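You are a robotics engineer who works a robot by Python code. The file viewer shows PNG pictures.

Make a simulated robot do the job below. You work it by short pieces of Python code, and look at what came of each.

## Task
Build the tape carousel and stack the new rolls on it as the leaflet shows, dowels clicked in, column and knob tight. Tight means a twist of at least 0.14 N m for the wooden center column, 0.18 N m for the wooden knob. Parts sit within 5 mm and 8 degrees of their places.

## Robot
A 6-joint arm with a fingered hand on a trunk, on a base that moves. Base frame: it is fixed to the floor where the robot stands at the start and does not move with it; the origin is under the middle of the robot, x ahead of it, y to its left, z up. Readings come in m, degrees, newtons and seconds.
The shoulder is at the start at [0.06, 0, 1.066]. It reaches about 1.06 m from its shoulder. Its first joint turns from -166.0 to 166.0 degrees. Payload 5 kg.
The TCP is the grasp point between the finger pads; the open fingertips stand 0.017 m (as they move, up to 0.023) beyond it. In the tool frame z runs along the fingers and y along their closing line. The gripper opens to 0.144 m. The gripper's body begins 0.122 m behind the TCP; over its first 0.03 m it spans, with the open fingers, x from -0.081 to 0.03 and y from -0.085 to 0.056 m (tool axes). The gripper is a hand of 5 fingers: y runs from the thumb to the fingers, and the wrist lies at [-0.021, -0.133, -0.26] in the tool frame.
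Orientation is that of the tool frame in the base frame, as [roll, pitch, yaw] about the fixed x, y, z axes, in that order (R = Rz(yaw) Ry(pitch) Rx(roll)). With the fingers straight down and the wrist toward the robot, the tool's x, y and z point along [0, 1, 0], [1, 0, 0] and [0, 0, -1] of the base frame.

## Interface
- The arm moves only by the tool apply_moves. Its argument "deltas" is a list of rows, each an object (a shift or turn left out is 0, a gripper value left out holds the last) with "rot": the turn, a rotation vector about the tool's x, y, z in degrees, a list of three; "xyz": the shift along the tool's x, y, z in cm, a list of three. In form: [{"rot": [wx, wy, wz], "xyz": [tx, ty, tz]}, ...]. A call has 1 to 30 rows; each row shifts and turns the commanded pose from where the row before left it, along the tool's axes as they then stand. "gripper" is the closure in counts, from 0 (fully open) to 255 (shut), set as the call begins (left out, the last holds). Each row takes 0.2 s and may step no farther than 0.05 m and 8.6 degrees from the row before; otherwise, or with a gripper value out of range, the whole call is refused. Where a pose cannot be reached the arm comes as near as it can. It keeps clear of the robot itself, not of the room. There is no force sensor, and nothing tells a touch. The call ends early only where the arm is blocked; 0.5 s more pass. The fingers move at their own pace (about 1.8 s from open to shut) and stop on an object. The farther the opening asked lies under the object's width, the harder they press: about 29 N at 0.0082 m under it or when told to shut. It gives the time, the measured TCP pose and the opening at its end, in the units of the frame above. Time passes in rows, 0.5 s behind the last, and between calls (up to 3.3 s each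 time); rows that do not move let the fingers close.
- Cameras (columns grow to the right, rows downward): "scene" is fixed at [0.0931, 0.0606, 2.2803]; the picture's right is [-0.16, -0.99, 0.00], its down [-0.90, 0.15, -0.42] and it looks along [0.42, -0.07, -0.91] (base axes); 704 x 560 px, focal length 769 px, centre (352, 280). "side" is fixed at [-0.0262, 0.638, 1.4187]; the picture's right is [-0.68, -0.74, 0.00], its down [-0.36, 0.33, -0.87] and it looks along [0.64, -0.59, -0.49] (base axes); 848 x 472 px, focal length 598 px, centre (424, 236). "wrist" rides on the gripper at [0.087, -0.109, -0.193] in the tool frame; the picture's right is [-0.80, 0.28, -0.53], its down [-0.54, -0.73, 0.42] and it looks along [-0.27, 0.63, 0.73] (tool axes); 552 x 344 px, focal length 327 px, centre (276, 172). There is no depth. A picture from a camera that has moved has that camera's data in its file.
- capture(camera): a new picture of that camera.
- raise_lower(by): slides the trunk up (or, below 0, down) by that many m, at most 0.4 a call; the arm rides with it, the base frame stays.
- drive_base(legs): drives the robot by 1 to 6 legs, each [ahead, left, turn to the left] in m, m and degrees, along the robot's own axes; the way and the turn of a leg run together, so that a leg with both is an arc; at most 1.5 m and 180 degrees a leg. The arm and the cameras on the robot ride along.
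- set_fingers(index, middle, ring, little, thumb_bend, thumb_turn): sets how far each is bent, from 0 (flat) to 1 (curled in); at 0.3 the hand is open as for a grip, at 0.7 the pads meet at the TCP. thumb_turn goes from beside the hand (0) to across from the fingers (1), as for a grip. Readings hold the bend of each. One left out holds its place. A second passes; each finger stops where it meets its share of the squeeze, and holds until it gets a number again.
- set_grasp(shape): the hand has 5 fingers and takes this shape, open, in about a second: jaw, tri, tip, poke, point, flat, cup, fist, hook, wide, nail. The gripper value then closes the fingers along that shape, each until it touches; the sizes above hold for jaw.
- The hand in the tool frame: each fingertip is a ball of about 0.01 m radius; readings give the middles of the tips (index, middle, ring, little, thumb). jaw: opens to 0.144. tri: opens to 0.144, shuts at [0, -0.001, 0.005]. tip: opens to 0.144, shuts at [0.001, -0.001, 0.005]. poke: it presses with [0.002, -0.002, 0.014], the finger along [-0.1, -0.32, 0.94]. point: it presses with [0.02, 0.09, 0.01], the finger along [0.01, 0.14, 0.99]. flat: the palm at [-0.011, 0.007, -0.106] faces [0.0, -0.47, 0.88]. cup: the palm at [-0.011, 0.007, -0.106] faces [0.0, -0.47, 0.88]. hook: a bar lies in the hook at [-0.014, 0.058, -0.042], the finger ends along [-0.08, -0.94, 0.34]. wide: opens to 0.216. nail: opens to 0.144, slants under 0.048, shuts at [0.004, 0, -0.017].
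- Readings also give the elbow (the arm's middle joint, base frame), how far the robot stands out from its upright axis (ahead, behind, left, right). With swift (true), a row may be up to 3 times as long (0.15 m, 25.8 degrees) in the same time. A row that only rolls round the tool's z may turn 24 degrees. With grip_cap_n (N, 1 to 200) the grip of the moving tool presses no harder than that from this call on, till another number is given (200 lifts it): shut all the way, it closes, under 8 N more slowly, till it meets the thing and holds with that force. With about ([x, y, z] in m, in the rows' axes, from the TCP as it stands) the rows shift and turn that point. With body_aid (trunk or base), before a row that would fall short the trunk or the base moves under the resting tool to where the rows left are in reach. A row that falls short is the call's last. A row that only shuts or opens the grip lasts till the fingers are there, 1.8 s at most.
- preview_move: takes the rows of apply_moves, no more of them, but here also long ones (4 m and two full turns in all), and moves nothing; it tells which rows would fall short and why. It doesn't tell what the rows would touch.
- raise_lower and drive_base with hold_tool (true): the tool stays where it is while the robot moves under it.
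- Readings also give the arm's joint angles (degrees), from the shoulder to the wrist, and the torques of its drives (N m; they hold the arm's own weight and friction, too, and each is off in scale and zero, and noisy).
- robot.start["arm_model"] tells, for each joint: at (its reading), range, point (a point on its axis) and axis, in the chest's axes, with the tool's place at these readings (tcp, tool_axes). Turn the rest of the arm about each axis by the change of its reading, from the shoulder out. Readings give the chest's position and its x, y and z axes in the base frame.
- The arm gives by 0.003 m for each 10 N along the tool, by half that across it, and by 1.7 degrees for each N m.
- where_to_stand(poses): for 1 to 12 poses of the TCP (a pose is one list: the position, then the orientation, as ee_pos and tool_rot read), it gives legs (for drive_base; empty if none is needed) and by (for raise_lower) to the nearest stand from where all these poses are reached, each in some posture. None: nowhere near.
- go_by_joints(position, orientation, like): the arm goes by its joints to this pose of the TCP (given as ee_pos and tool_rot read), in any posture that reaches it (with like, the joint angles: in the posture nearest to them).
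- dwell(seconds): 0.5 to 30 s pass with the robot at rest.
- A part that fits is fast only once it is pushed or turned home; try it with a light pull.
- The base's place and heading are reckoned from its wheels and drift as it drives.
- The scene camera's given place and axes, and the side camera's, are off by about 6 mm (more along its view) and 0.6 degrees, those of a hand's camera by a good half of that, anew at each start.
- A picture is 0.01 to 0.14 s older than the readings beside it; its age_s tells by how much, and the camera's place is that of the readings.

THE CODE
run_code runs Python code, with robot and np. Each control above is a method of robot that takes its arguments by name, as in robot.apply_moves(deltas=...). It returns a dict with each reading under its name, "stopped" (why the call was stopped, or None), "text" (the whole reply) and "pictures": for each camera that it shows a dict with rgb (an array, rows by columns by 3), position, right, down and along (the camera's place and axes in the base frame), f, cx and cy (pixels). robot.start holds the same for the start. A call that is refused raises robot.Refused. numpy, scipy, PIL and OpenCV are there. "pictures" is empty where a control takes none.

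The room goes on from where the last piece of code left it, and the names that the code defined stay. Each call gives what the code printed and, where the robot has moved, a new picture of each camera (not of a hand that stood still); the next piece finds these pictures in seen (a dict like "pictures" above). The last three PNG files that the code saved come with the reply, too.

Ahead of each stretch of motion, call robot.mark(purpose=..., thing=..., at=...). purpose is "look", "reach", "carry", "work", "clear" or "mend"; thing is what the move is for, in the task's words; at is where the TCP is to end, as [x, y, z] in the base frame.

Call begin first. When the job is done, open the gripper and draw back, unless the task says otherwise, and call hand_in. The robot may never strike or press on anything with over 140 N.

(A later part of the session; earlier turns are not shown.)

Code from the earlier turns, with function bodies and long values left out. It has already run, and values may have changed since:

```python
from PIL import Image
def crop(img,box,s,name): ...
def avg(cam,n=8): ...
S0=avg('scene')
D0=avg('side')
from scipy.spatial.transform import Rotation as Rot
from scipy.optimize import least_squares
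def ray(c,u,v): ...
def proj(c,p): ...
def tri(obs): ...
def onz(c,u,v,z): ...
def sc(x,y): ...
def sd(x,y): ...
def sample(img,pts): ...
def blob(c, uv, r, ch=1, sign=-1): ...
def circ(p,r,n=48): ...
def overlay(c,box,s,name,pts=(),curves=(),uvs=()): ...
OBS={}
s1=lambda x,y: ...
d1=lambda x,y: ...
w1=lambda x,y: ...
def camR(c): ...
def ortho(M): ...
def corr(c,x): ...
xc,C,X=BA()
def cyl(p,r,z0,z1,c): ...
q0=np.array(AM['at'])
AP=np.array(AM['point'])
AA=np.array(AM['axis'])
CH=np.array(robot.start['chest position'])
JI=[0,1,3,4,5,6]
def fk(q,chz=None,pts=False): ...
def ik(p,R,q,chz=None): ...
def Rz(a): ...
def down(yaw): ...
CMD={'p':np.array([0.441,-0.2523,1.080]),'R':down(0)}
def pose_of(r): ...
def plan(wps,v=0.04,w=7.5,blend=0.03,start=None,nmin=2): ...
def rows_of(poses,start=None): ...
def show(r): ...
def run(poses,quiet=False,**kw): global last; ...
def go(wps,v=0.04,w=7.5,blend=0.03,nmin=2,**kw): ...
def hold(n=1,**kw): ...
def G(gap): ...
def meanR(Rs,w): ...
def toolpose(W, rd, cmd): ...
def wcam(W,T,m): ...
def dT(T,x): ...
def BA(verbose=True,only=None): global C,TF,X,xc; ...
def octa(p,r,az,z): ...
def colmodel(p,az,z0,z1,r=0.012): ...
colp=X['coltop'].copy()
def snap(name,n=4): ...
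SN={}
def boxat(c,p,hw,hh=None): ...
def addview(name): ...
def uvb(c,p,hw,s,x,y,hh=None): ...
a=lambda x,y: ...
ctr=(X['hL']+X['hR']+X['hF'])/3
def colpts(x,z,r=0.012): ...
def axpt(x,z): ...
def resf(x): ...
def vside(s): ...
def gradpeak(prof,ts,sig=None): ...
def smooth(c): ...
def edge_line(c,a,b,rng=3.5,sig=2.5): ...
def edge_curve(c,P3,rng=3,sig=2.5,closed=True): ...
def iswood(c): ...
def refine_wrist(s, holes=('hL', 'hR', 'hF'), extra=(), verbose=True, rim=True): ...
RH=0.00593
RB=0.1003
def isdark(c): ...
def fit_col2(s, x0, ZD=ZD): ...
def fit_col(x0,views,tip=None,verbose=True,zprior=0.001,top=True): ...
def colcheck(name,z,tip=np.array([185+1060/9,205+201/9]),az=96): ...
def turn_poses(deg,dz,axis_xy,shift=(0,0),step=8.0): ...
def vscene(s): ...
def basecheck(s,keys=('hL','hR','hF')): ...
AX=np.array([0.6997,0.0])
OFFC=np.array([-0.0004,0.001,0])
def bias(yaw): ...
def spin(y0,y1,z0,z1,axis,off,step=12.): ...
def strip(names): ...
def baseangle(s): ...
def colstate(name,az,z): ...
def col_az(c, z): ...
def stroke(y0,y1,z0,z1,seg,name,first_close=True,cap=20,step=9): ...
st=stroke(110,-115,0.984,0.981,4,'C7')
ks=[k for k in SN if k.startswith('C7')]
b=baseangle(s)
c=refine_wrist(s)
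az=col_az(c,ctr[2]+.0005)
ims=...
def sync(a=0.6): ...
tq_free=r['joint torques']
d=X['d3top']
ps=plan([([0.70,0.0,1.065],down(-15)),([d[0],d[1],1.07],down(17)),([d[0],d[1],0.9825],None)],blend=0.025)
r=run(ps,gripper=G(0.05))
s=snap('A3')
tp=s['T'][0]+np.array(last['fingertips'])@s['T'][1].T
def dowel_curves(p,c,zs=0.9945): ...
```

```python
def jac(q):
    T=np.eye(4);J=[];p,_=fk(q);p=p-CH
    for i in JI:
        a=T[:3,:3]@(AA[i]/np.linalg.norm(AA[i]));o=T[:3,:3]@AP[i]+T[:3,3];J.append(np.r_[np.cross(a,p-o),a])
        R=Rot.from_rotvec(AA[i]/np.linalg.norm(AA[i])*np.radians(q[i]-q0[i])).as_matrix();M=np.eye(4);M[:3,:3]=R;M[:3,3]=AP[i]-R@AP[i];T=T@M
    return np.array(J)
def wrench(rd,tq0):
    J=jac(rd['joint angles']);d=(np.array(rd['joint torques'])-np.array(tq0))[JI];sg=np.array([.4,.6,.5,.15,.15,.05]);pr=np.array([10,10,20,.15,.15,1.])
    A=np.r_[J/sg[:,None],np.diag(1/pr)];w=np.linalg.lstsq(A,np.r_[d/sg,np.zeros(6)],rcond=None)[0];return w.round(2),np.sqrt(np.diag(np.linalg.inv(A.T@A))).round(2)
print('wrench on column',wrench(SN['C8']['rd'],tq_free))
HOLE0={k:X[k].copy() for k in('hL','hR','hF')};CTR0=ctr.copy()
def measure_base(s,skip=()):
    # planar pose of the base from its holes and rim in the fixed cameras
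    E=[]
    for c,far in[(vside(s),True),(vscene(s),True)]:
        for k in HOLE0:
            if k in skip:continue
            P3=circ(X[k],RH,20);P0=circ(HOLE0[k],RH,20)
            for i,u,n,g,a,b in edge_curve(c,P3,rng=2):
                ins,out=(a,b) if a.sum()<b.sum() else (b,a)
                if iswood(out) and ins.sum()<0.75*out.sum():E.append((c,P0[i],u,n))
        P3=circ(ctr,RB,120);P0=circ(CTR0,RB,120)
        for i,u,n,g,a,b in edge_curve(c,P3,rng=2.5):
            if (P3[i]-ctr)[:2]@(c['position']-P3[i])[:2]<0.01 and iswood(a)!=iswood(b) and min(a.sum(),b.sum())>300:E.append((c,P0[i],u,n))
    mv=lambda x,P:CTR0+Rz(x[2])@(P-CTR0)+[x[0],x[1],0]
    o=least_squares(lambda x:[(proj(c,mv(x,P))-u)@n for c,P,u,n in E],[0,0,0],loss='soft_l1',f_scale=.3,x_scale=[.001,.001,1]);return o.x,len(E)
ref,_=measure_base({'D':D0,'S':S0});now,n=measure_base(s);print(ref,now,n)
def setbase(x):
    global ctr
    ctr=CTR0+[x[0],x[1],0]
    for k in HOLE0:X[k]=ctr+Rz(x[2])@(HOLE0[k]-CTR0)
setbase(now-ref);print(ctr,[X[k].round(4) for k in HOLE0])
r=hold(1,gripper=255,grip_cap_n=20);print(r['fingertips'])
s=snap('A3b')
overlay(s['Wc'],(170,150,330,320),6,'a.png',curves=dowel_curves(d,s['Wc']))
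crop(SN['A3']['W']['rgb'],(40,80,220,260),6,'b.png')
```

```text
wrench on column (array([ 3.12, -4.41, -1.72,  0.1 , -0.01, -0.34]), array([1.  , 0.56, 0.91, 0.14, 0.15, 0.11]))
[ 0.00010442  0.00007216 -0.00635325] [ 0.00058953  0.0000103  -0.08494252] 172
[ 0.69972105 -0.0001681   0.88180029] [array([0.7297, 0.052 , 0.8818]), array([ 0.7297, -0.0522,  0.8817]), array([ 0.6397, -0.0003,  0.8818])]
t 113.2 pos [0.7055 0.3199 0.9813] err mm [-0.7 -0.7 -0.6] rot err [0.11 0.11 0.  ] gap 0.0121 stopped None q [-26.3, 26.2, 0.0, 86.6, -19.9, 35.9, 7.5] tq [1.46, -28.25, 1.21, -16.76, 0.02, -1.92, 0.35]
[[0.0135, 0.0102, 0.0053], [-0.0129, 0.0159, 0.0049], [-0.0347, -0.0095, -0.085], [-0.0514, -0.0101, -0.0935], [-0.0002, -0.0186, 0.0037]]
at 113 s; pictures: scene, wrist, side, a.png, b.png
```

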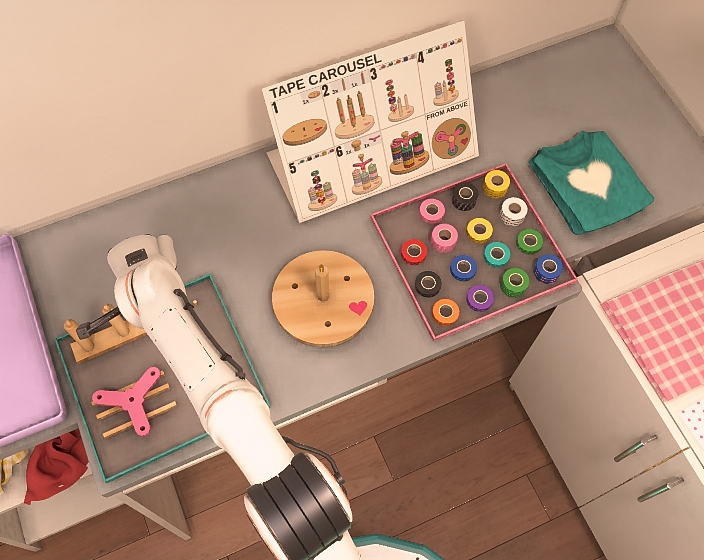

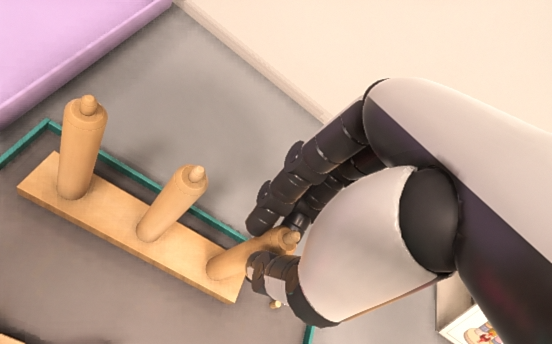

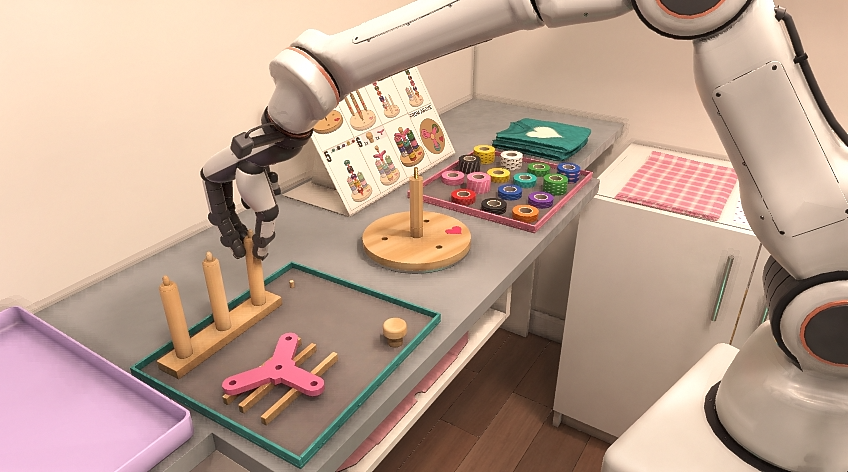

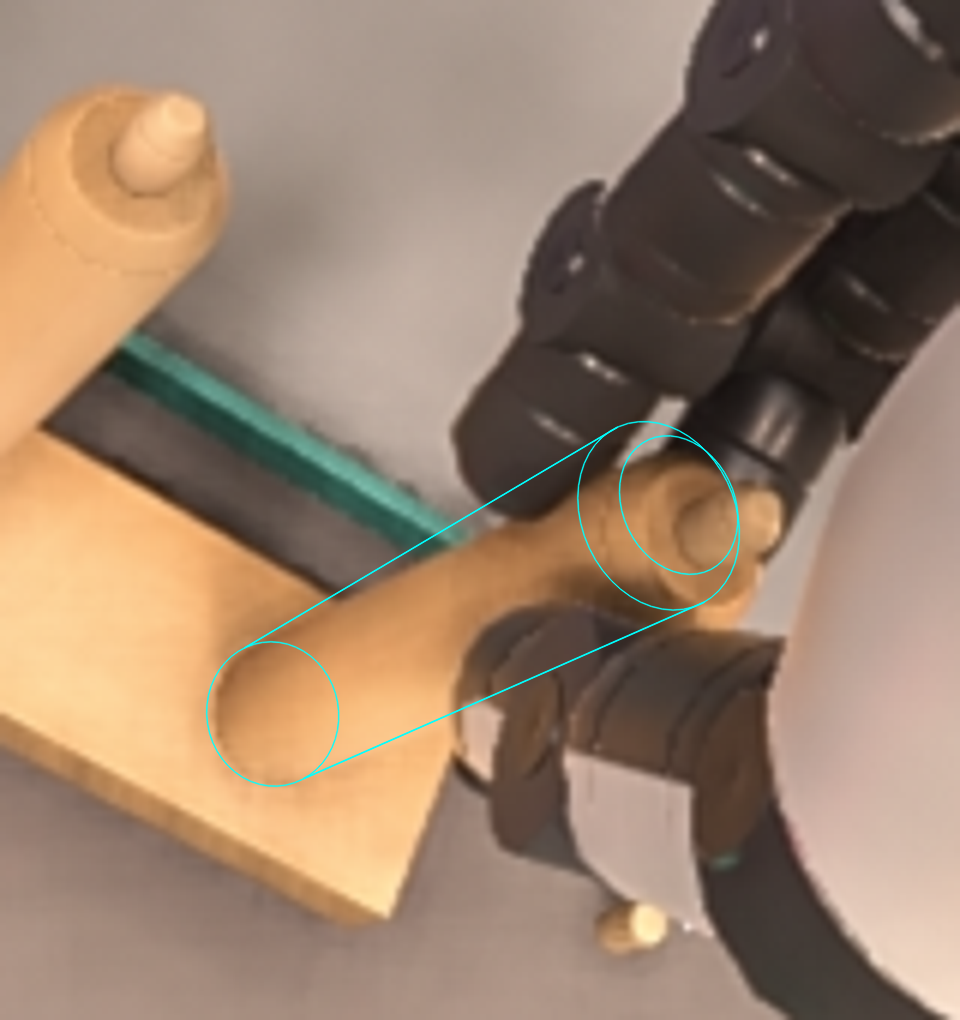

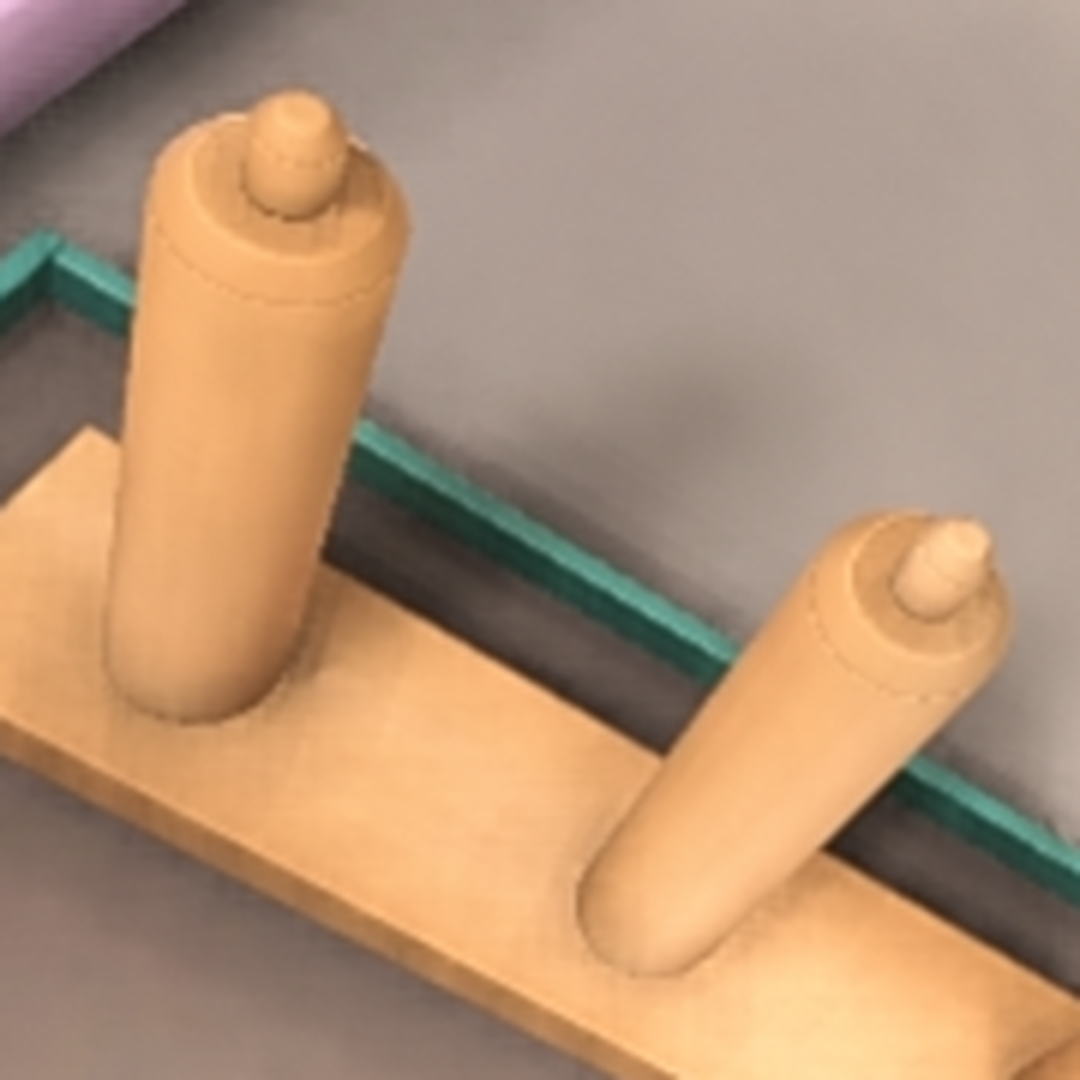

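```python
OBS['d1top'].append(('A3',(40+298/6,80+112/6)));OBS['d2top'].append(('A3',(40+968/6,80+536/6)))
cA=SN['A3']['Wc']
for k,uv in[('d1top',(40+298/6,80+112/6)),('d2top',(40+968/6,80+536/6))]: print(k,X[k].round(4),onz(cA,*uv,1.006).round(4))
h=X['hR'];p=CMD['p'].copy()
robot.mark(purpose='carry',thing='dowel',at=[float(h[0]),float(h[1]),0.984])
ps=plan([(p+[0,0,0.03],None)],v=0.012)[:-1]
ps=ps+plan([(p+[0,-0.02,0.12],down(20)),([0.73,0.1,1.165],down(40)),([h[0],h[1],1.165],down(55)),([h[0],h[1],1.007],None)],blend=0.03,start=ps[-1])
print(len(ps),robot.preview_move(deltas=rows_of(ps))['text'])
print(np.array([a for a,b in ps]).round(3))
```

```text
d1top [0.6672 0.4554 1.0049] [0.6673 0.4559 1.006 ]
d2top [0.6873 0.3884 1.0054] [0.6879 0.3888 1.006 ]
21 every row is in reach
fingertips at the last pose, as now bent (base frame): [[0.725, -0.036, 1.002], [0.75, -0.046, 1.002], [0.753, -0.08, 1.092], [0.766, -0.089, 1.101], [0.719, -0.067, 1.003]]
[[ 0.706  0.321  0.985]
 [ 0.706  0.321  0.992]
 [ 0.706  0.321  1.001]
 [ 0.706  0.321  1.008]
 [ 0.706  0.317  1.024]
 [ 0.706  0.311  1.054]
 [ 0.707  0.299  1.091]
 [ 0.71   0.268  1.112]
 [ 0.714  0.231  1.124]
 [ 0.719  0.194  1.135]
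 [ 0.723  0.157  1.147]
 [ 0.728  0.12   1.158]
 [ 0.73   0.082  1.165]
 [ 0.73   0.043  1.165]
 [ 0.73   0.004  1.165]
 [ 0.73  -0.035  1.163]
 [ 0.73  -0.052  1.132]
 [ 0.73  -0.052  1.093]
 [ 0.73  -0.052  1.054]
 [ 0.73  -0.052  1.023]
 [ 0.73  -0.052  1.007]]
at 113 s; pictures: scene, wrist, side
```

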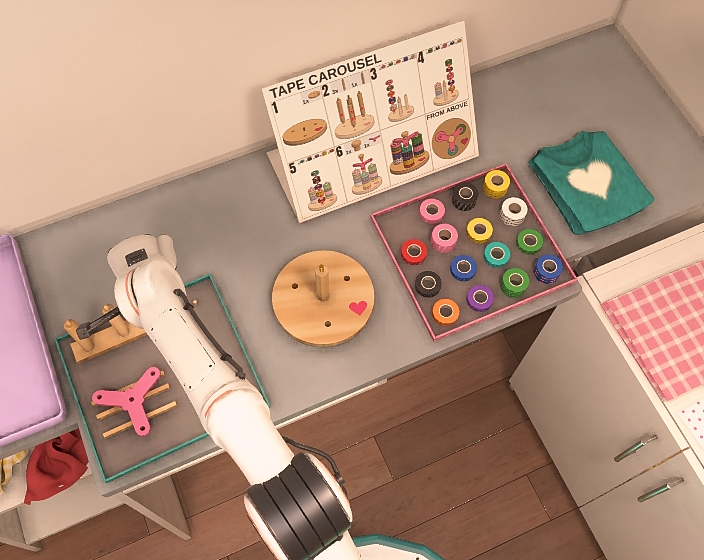

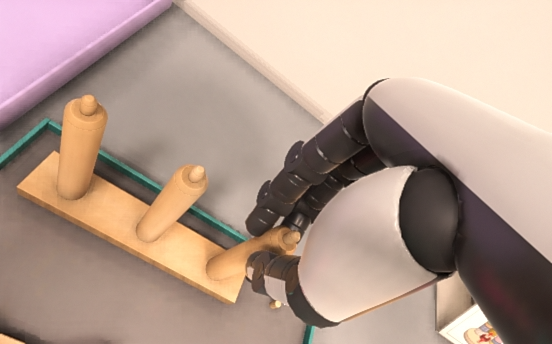

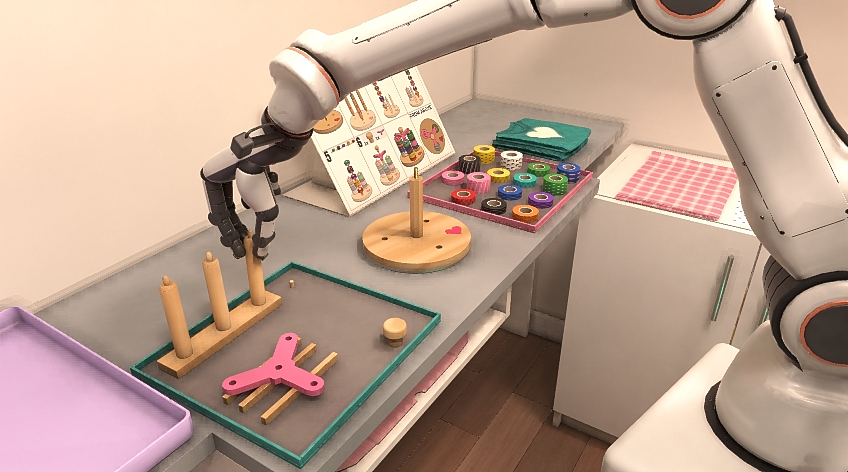

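```python
r=run(ps);sync();print(r['fingertips'])
s=snap('A3c');c=refine_wrist(s)
T=s['Tr'];pb=T[0]+T[1]@[0,0,0.102]
def pair(s,P,name='a.png',curves=(),pts=(),wb=(170,195,320,315),ws=5,hw=22,hh=45,ds=7,cam='Wr'):
    overlay(s[cam] if cam in s else s['Wc'],wb,ws,'_w.png',curves=curves,pts=pts);overlay(vside(s),boxat(C['D'],P,hw,hh),ds,'_d.png',curves=curves,pts=pts)
    A=np.array(Image.open('_w.png'));B=np.array(Image.open('_d.png'));Hh=max(len(A),len(B));o=np.zeros((Hh,A.shape[1]+B.shape[1],3),np.uint8);o[:len(A),:A.shape[1]]=A;o[:len(B),A.shape[1]:]=B
    import os;os.remove('_w.png');os.remove('_d.png');Image.fromarray(o).save(name)
pair(s,h+[0,0,.06],curves=[circ(h,RH)],pts=[pb],ws=6,ds=8)
```

```text
t 118.5 pos [ 0.73   -0.0512  1.0068] err mm [ 0.3  1.  -0.2] rot err [-0.05  0.28 -0.1 ] gap 0.0106 stopped None q [15.8, 33.6, 0.0, 71.8, 16.2, 78.3, -106.1] tq [1.7, -28.84, 1.45, -16.22, 2.25, 0.57, 0.33]
[[0.0123, 0.0101, 0.0058], [-0.012, 0.0159, 0.0046], [-0.0348, -0.0063, -0.0922], [-0.0518, -0.0077, -0.1006], [-0.0002, -0.0186, 0.0037]]
refine 113 [ 0.33 -0.8  -0.13] [-0.03  0.04 -0.13] med res 0.09 tool [ 0.73   -0.0517  1.0059]
at 119 s; pictures: scene, wrist, side, a.png
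```

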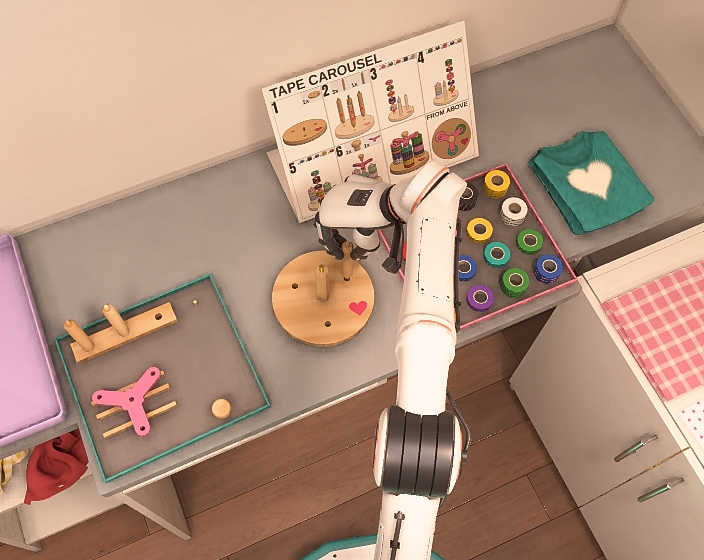

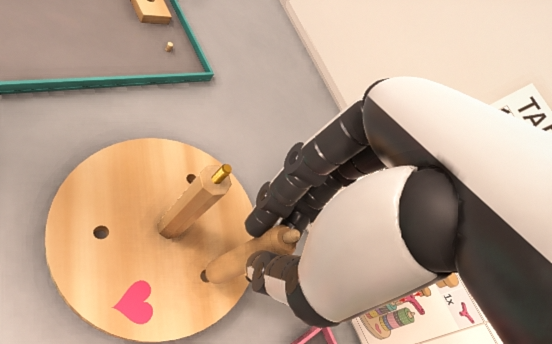

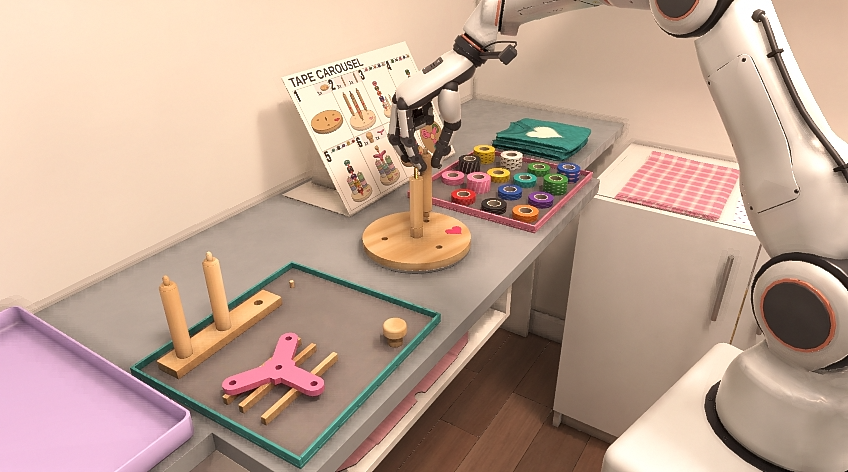

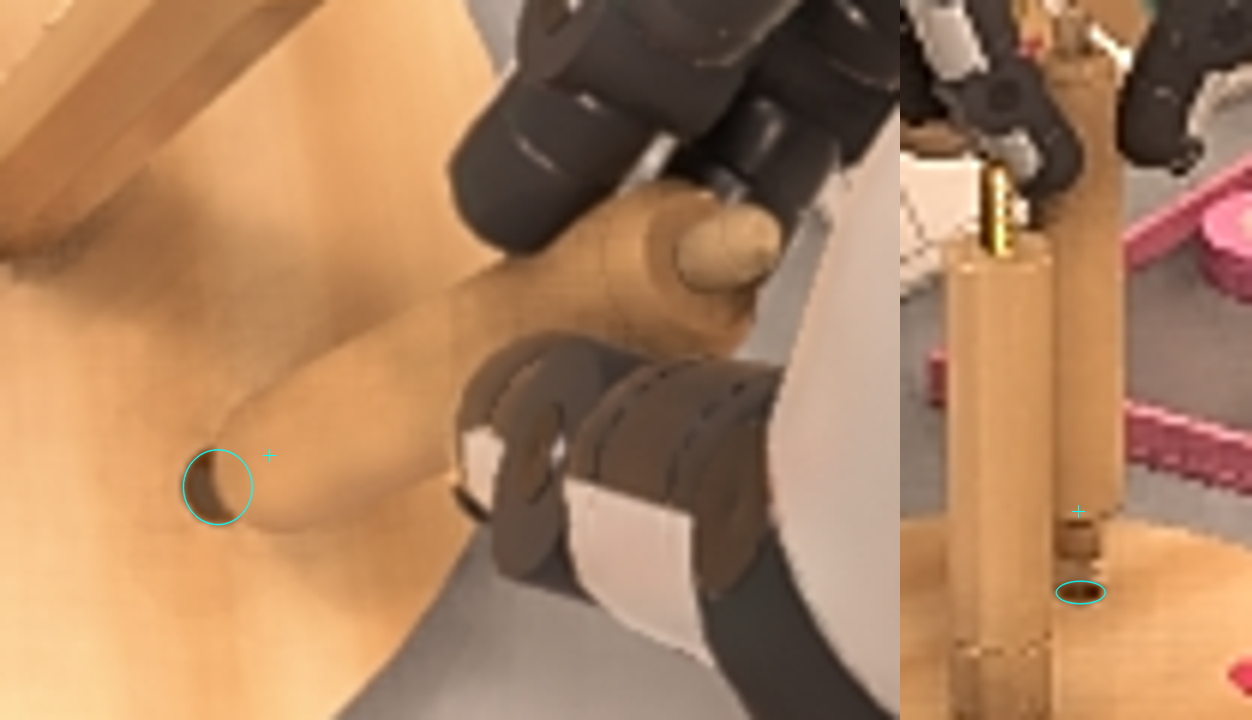

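```python
def cyl_frame(x): return Rot.from_rotvec([x[3],x[4],0]).as_matrix()
def sil(x,c,z,r,side):
    R=cyl_frame(x);a=R[:,2];P=x[:3]+a*z;v=np.array(c['position'])-P;v-=a*(v@a);dd=np.linalg.norm(v);v/=dd;n=np.cross(a,v);k=r/dd
    return P+r*(k*v+side*np.sqrt(1-k*k)*n)
def arc(x,c,z,r,ang):
    R=cyl_frame(x);a=R[:,2];P=x[:3]+a*z;v=np.array(c['position'])-P;v-=a*(v@a);v/=np.linalg.norm(v);n=np.cross(a,v);t=np.radians(np.atleast_1d(ang))[:,None]
    return P+r*(np.cos(t)*v+np.sin(t)*n)
def find_tip(c,uv,r=3.2):
    return uv
def fit_dowel(x0,lines,arcs,tip=None,zprior=0.001,verbose=True,target=None):
    x=np.array(x0,float)
    for it in range(4):
        E=[]
        for c,side,z0,z1,r in lines:
            u,n,g=edge_line(c,proj(c,sil(x,c,z0,r,side)),proj(c,sil(x,c,z1,r,side)),rng=3.5 if it<2 else 2)
            if g>2.5:E.append((lambda y,c=c,side=side,z=(z0+z1)/2,r=r:proj(c,sil(y,c,z,r,side)),u,n))
        for c,z,r,angs in arcs:
            for a in angs:
                q=proj(c,arc(x,c,z,r,[a-9,a+9]));u,n,g=edge_line(c,q[0],q[1],rng=3 if it<2 else 2)
                if g>2.5:E.append((lambda y,c=c,z=z,r=r,a=a:proj(c,arc(y,c,z,r,[a-9,a+9])).mean(0),u,n))
        f=lambda y:np.r_[[(fn(y)-u)@n/0.3 for fn,u,n in E],(y[2]-x0[2])/zprior,(y[3:5]-x0[3:5])/0.05,(proj(tip[0],y[:3]+cyl_frame(y)[:,2]*0.127)-tip[1])/0.4 if tip else []]
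        o=least_squares(f,x,loss='soft_l1',f_scale=1,x_scale=[.001]*3+[.01,.01]);x=o.x
    pin=x[:3]-cyl_frame(x)[:,2]*0.012
    if verbose:print('pin tip off mm',np.round((pin-target)*1000,2),'tilt',np.degrees(x[3:5]).round(2),'res',np.round(o.fun*.3,1))
    return x
def dcurves(x): 
    R=cyl_frame(x);return [x[:3]+circ([0,0,z],r)@R.T for z,r in[(0,.011),(.111,.011),(.127,.002),(-.009,.0055)]]
def dowel_meas(s,h,tipuv,dsides=(1,-1),zb=None,t0=(0,0)):
    c=s['Wr'];D=vside(s);T=s['Tr'];pb=T[0]+T[1]@[0,0,0.102]
    L=[(c,sd_,z0,z1,.011) for sd_ in(1,-1) for z0,z1 in[(0.002,.018),(.018,.038)]]+[(c,-1,.04,.06,.011)]+[(D,sd_,z0,z1,.011) for sd_ in dsides for z0,z1 in[(0.003,.025),(.03,.05),(.05,.07)]]
    x=fit_dowel(np.r_[pb,t0],L,[(c,0,.011,[-60,-30,0,30,60]),(D,0,.011,[0])],tip=(c,np.array(tipuv)),target=h)
    pair(s,h+[0,0,.06],curves=[circ(h,RH)]+dcurves(x),ws=5,ds=7);return x
print(proj(C['D'],sil(np.r_[pb,0,0],C['D'],0,.011,1)))
xd=dowel_meas(s,h,(170+760/6,195+240/6),dsides=(1,))
```

```text
[432.0910318  210.89419895]
pin tip off mm [ 1.19 -0.2  10.94] tilt [0.69 0.34] res [ 1.4  1.6 -1.5 -0.1 -0.1 -0.1  0.   0.1 -0.1  0.2 -0.5  0.2 -0.3  0.6  0.2  0.1  0.   0.  -0. ]
at 119 s; pictures: a.png
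```

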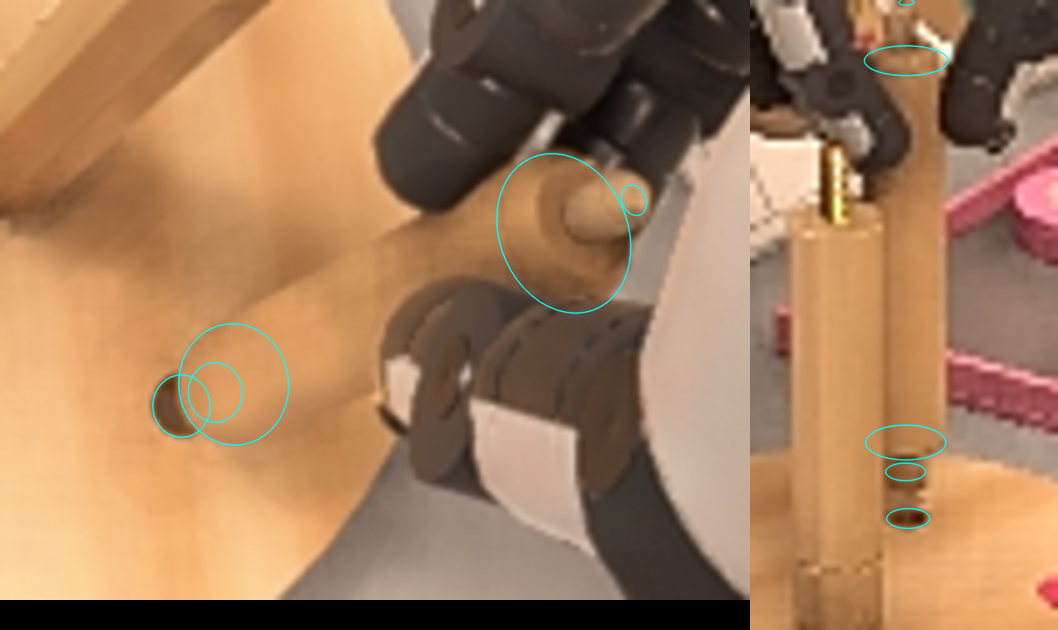

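```python
TQ0=last['joint torques'];p=CMD['p'].copy();R=CMD['R'];d_=np.array([-0.0011,0.0,0])
r=run([(p+d_+[0,0,-dz],R) for dz in(0.002,0.005,0.008,0.011,0.014)]);print(wrench(r,TQ0)[0],r['fingertips'])
s=snap('A3d');c=refine_wrist(s);xd=dowel_meas(s,h,(170+760/6,195+240/6),dsides=(1,))
```

```text
t 119.8 pos [ 0.7288 -0.052   0.993 ] err mm [ 0.  -0.4  0.1] rot err [ 0.05  0.14 -0.07] gap 0.0106 stopped None q [15.9, 33.8, 0.0, 73.3, 17.3, 76.6, -106.9] tq [2.08, -28.39, 1.34, -15.63, 2.22, 0.55, 0.38]
[-0.25 -0.21 -0.72  0.05 -0.02 -0.07] [[0.0123, 0.0101, 0.0058], [-0.012, 0.0159, 0.0046], [-0.0348, -0.0063, -0.0922], [-0.0518, -0.0077, -0.1006], [-0.0002, -0.0186, 0.0037]]
refine 102 [ 0.07  0.44 -0.01] [-0.01  0.04 -0.09] med res 0.11 tool [ 0.7286 -0.0517  0.9926]
pin tip off mm [-0.72  0.73 -6.71] tilt [0.78 1.99] res [ 0.7  0.7 -0.4 -0.6 -0.3  0.  -0.2 -0.3  0.2 -0.7  1.1 -1.3  0.5 -1.2 -1.1  0.1  0.2 -0.   0.1]
at 120 s; pictures: scene, wrist, side, a.png
```

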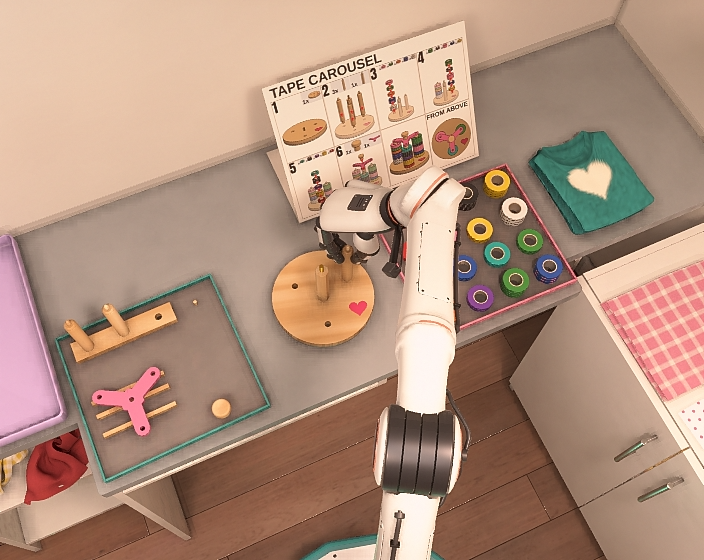

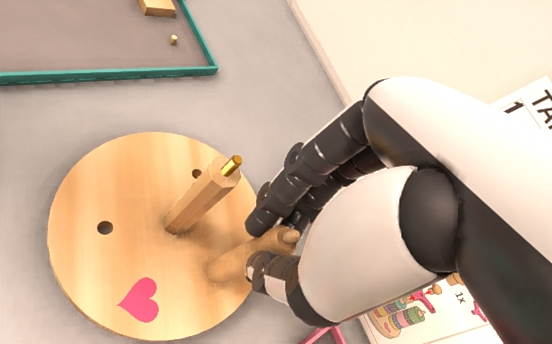

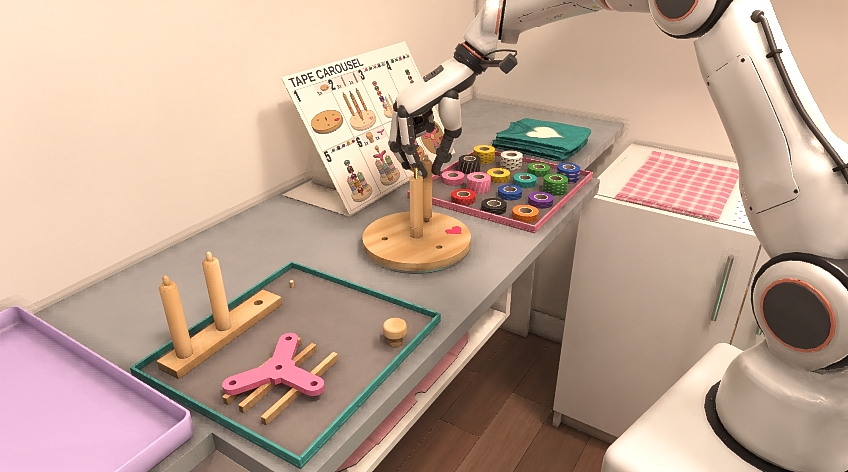

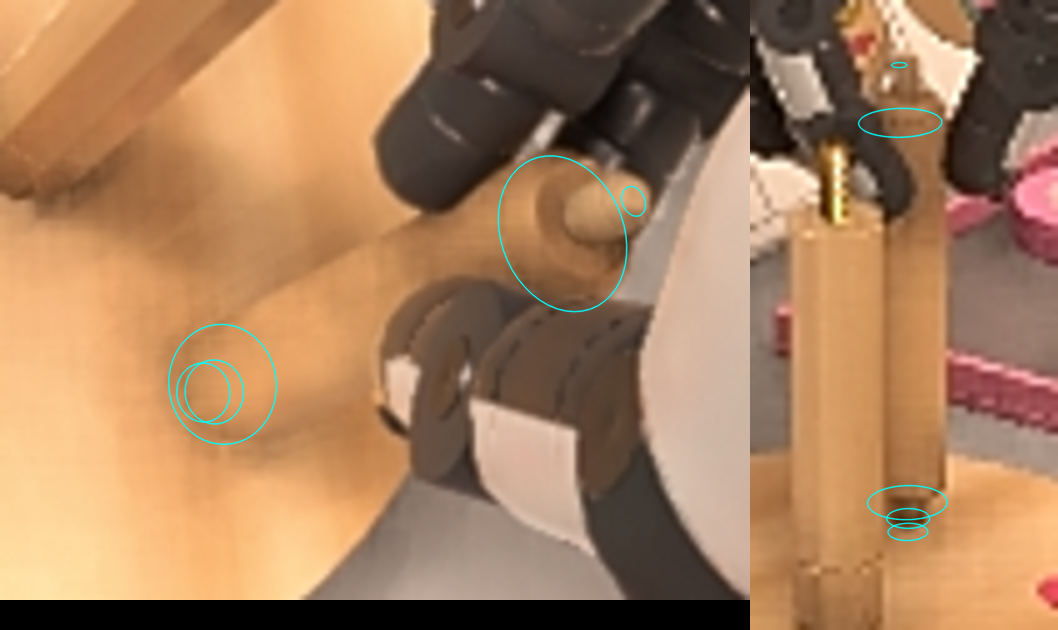

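```python
robot.mark(purpose='work',thing='dowel',at=[float(h[0]),float(h[1]),0.98])
p=CMD['p'].copy();R=CMD['R']
r=run([(p+[0,0,-dz],R) for dz in(0.003,0.006,0.009,0.0115,0.0135)],gripper=255,grip_cap_n=28);print(wrench(r,TQ0)[0],r['fingertips'])
s=snap('A3e');c=refine_wrist(s)
def seated(h): return dcurves(np.r_[h,0,0])[:3]
pair(s,h+[0,0,.06],curves=seated(h),ws=5,ds=7)
```

```text
t 121.1 pos [ 0.7286 -0.0514  0.9843] err mm [-0.2  0.2  4.9] rot err [ 0.07 -0.   -0.17] gap 0.0102 stopped None q [16.0, 34.1, 0.0, 74.0, 18.1, 75.6, -107.3] tq [1.89, -23.35, 1.43, -11.55, 0.93, -0.06, 0.22]
[-0.5  -0.33 -9.34 -0.05 -0.03 -0.05] [[0.0123, 0.0102, 0.0055], [-0.012, 0.0159, 0.0046], [-0.0348, -0.0063, -0.0922], [-0.0518, -0.0077, -0.1006], [-0.0002, -0.0186, 0.0037]]
refine 98 [ 0.22 -0.39  2.42] [-0.01  0.05 -0.08] med res 0.13 tool [ 0.7288 -0.0522  0.9854]
at 121 s; pictures: scene, wrist, side, a.png
```

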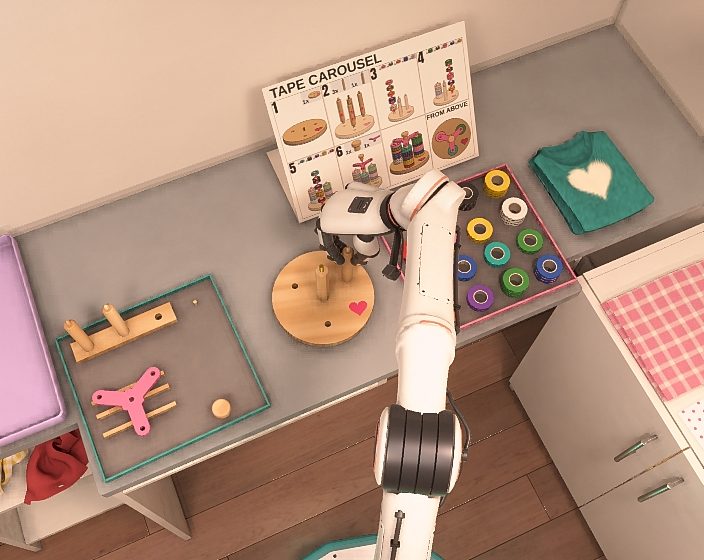

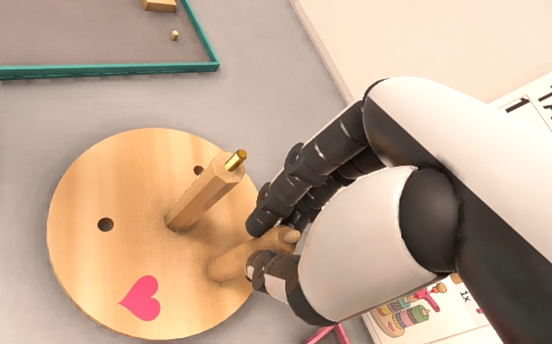

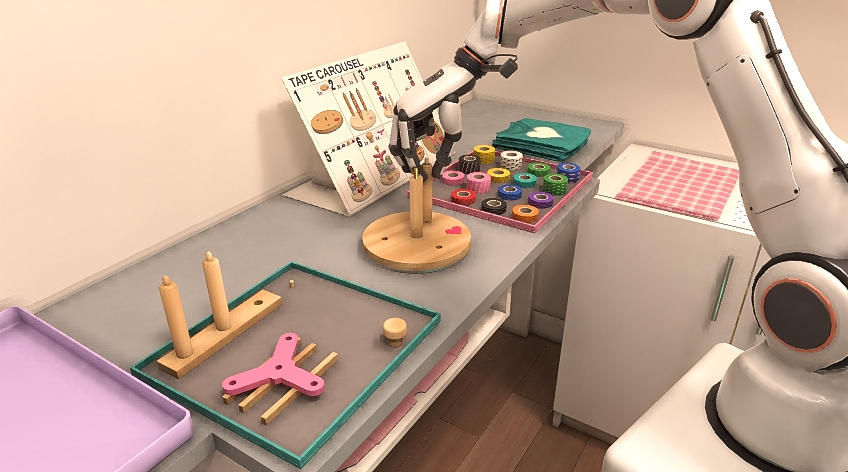

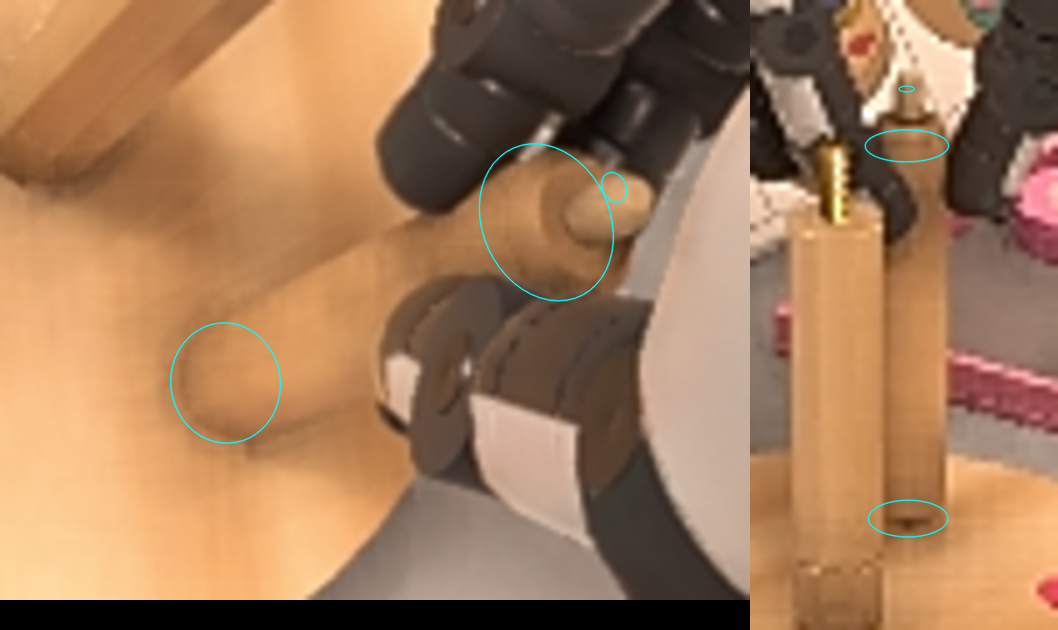

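```python
p=CMD['p'].copy();R=CMD['R']
r=run([(p+[0,0,-dz],R) for dz in(0.002,0.004,0.006)]);print(wrench(r,TQ0)[0],r['fingertips'])
s=snap('A3f');c=refine_wrist(s)
pair(s,h+[0,0,.06],curves=seated(h),ws=5,ds=7)
```

```text
t 121.9 pos [ 0.7305 -0.0516  0.9825] err mm [1.7 0.  9.1] rot err [ 0.07 -0.   -0.17] gap 0.0102 stopped None q [15.9, 34.4, 0.0, 74.2, 18.4, 75.1, -107.3] tq [0.87, -21.21, 1.53, -10.53, 0.75, -0.46, 0.11]
[  1.37   0.7  -13.07  -0.11  -0.02  -0.01] [[0.0123, 0.0102, 0.0055], [-0.012, 0.0159, 0.0046], [-0.0348, -0.0063, -0.0922], [-0.0518, -0.0077, -0.1006], [-0.0002, -0.0186, 0.0037]]
refine 96 [-0.09 -0.24  2.29] [ 0.02  0.02 -0.1 ] med res 0.14 tool [ 0.7293 -0.0515  0.9816]
at 122 s; pictures: scene, wrist, side, a.png
```

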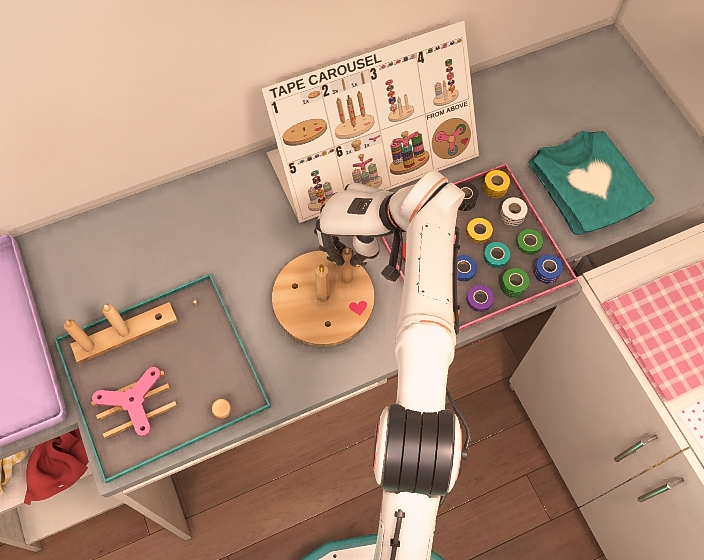

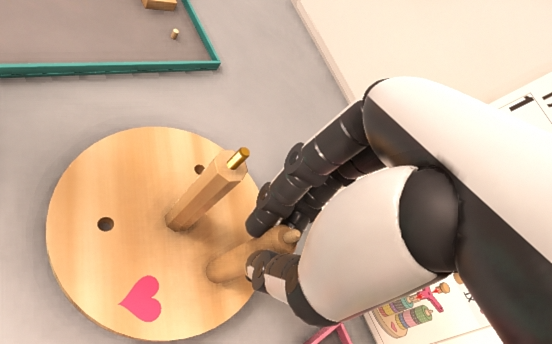

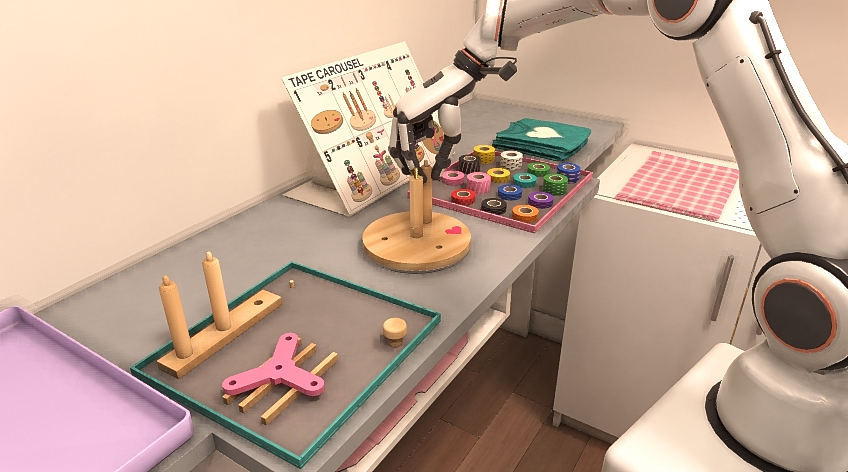

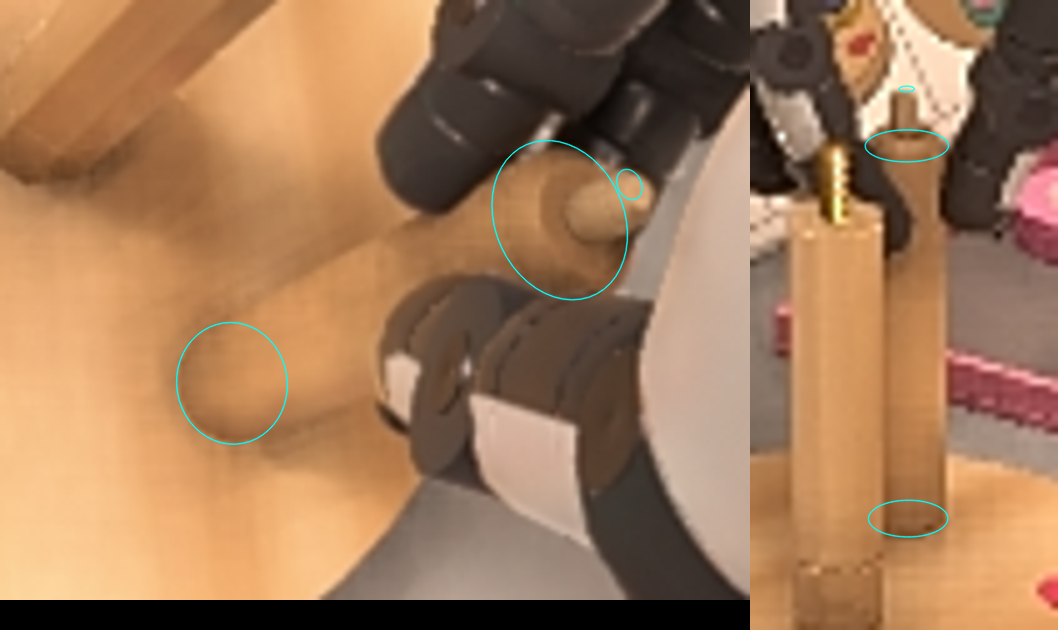

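```python
p=CMD['p'].copy();R=CMD['R']
r=run([(p+[0,0,dz],R) for dz in(0.005,0.009,0.0115,0.013)]);print(wrench(r,TQ0)[0],r['fingertips'])
s=snap('A3g');c=refine_wrist(s)
pair(s,h+[0,0,.06],curves=seated(h),ws=5,ds=7)
```

```text
t 123.2 pos [ 0.7292 -0.0515  0.9831] err mm [ 0.4  0.1 -3.3] rot err [ 0.05  0.14 -0.07] gap 0.0092 stopped None q [15.9, 34.1, 0.0, 74.2, 18.0, 75.6, -107.3] tq [1.62, -33.42, 1.34, -18.77, 3.17, 1.07, 0.42]
[-0.44  0.23  6.86  0.02 -0.02  0.02] [[0.0123, 0.0102, 0.0055], [-0.012, 0.0159, 0.0046], [-0.0348, -0.0063, -0.0922], [-0.0518, -0.0077, -0.1006], [-0.0002, -0.0186, 0.0037]]
refine 97 [-0.21 -0.23 -1.29] [-0.06  0.08 -0.06] med res 0.1 tool [ 0.7283 -0.0518  0.9826]
at 123 s; pictures: scene, wrist, side, a.png
```

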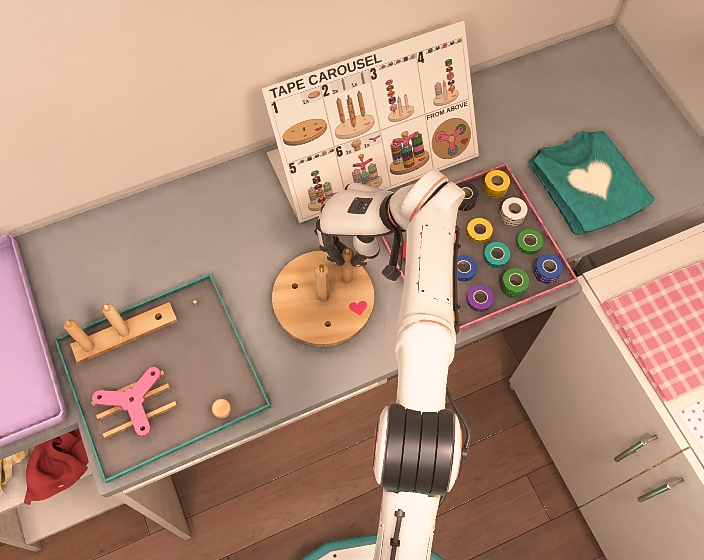

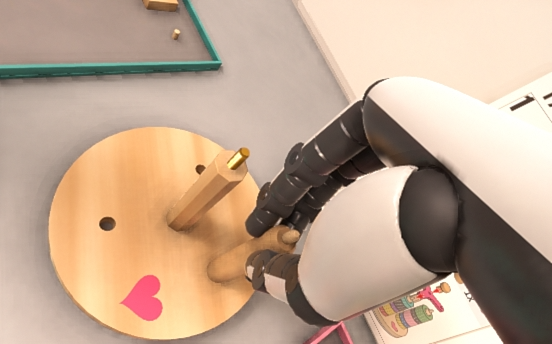

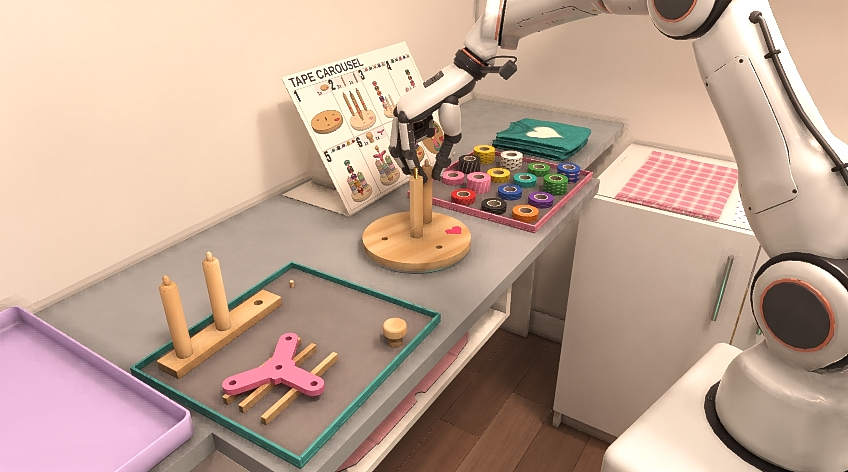

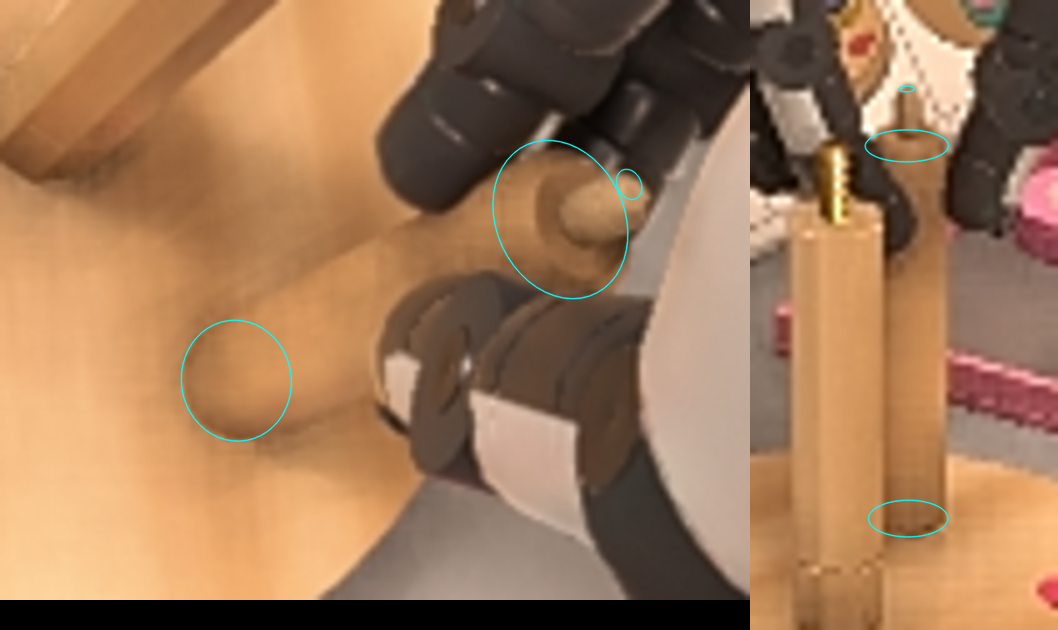

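```python
s2=SN['W2'];b=boxat(s2['D'],colp-[0,0,.03],70);T=s2['T']
for xy in[(380,277),(530,272),(335,225),(598,215)]:
    o,dd=ray(C['D'],b[0]+xy[0]/7,b[1]+xy[1]/7);o=T[1].T@(o-T[0]);dd=T[1].T@dd
    print([(o+dd*(xx-o[0])/dd[0]).round(3) for xx in(-0.033,-0.052)])
robot.mark(purpose='clear',thing='dowel',at=[float(h[0]),float(h[1]),1.07])
p=CMD['p'].copy();r=run([(p-[0,0,0.003],CMD['R'])]*1+[(p-[0,0,0.003],CMD['R'])],quiet=True)
r=hold(1,gripper=G(0.05));sync()
d=np.array([0.6877,0.3887,1.006]);GO=np.array([-0.0008,0.0005,0])
R=down(17);g=np.r_[d[:2],0.9835]-R@GO
robot.mark(purpose='reach',thing='dowel',at=[float(v) for v in g])
r=go([([h[0],h[1],1.07],None),([g[0],g[1],1.075],R),(g,None)],blend=0.025);sync()
s=snap('A2');T=s['T'];print('dowel in tool',T[1].T@(np.r_[d[:2],0.98]-T[0]))
now,n=measure_base(s,skip=('hR',));print('base',now-ref,n)
overlay(s['Wc'],(190,190,320,300),5,'a.png',pts=[d],curves=dowel_curves(d,s['Wc']))
```

```text
[array([-0.033,  0.036, -0.04 ]), array([-0.052,  0.045, -0.03 ])]
[array([-0.033, -0.001, -0.044]), array([-0.052,  0.008, -0.034])]
[array([-0.033,  0.045, -0.052]), array([-0.052,  0.054, -0.043])]
[array([-0.033, -0.018, -0.059]), array([-0.052, -0.011, -0.05 ])]
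t 125.4 pos [ 0.7293 -0.0513  0.9831] err mm [ 0.5  0.3 -0.3] rot err [ 0.05  0.14 -0.07] gap 0.0517 stopped None q [15.9, 34.2, 0.0, 74.2, 18.0, 75.5, -107.2] tq [1.21, -29.09, 1.7, -15.77, 2.39, 0.68, 0.34]
t 130.1 pos [0.6873 0.3874 0.9837] err mm [ 0.3 -1.9  0.2] rot err [-0.03  0.1  -0.2 ] gap 0.0517 stopped None q [-33.0, 28.9, 0.0, 82.4, -27.5, 39.4, 17.3] tq [1.6, -28.7, 1.69, -17.17, -0.38, -1.95, 0.37]
dowel in tool [0.00051655 0.00051027 0.00306962]
base [ 0.00043506 -0.00004063 -0.12465264] 134
at 130 s; pictures: scene, wrist, side, a.png
```

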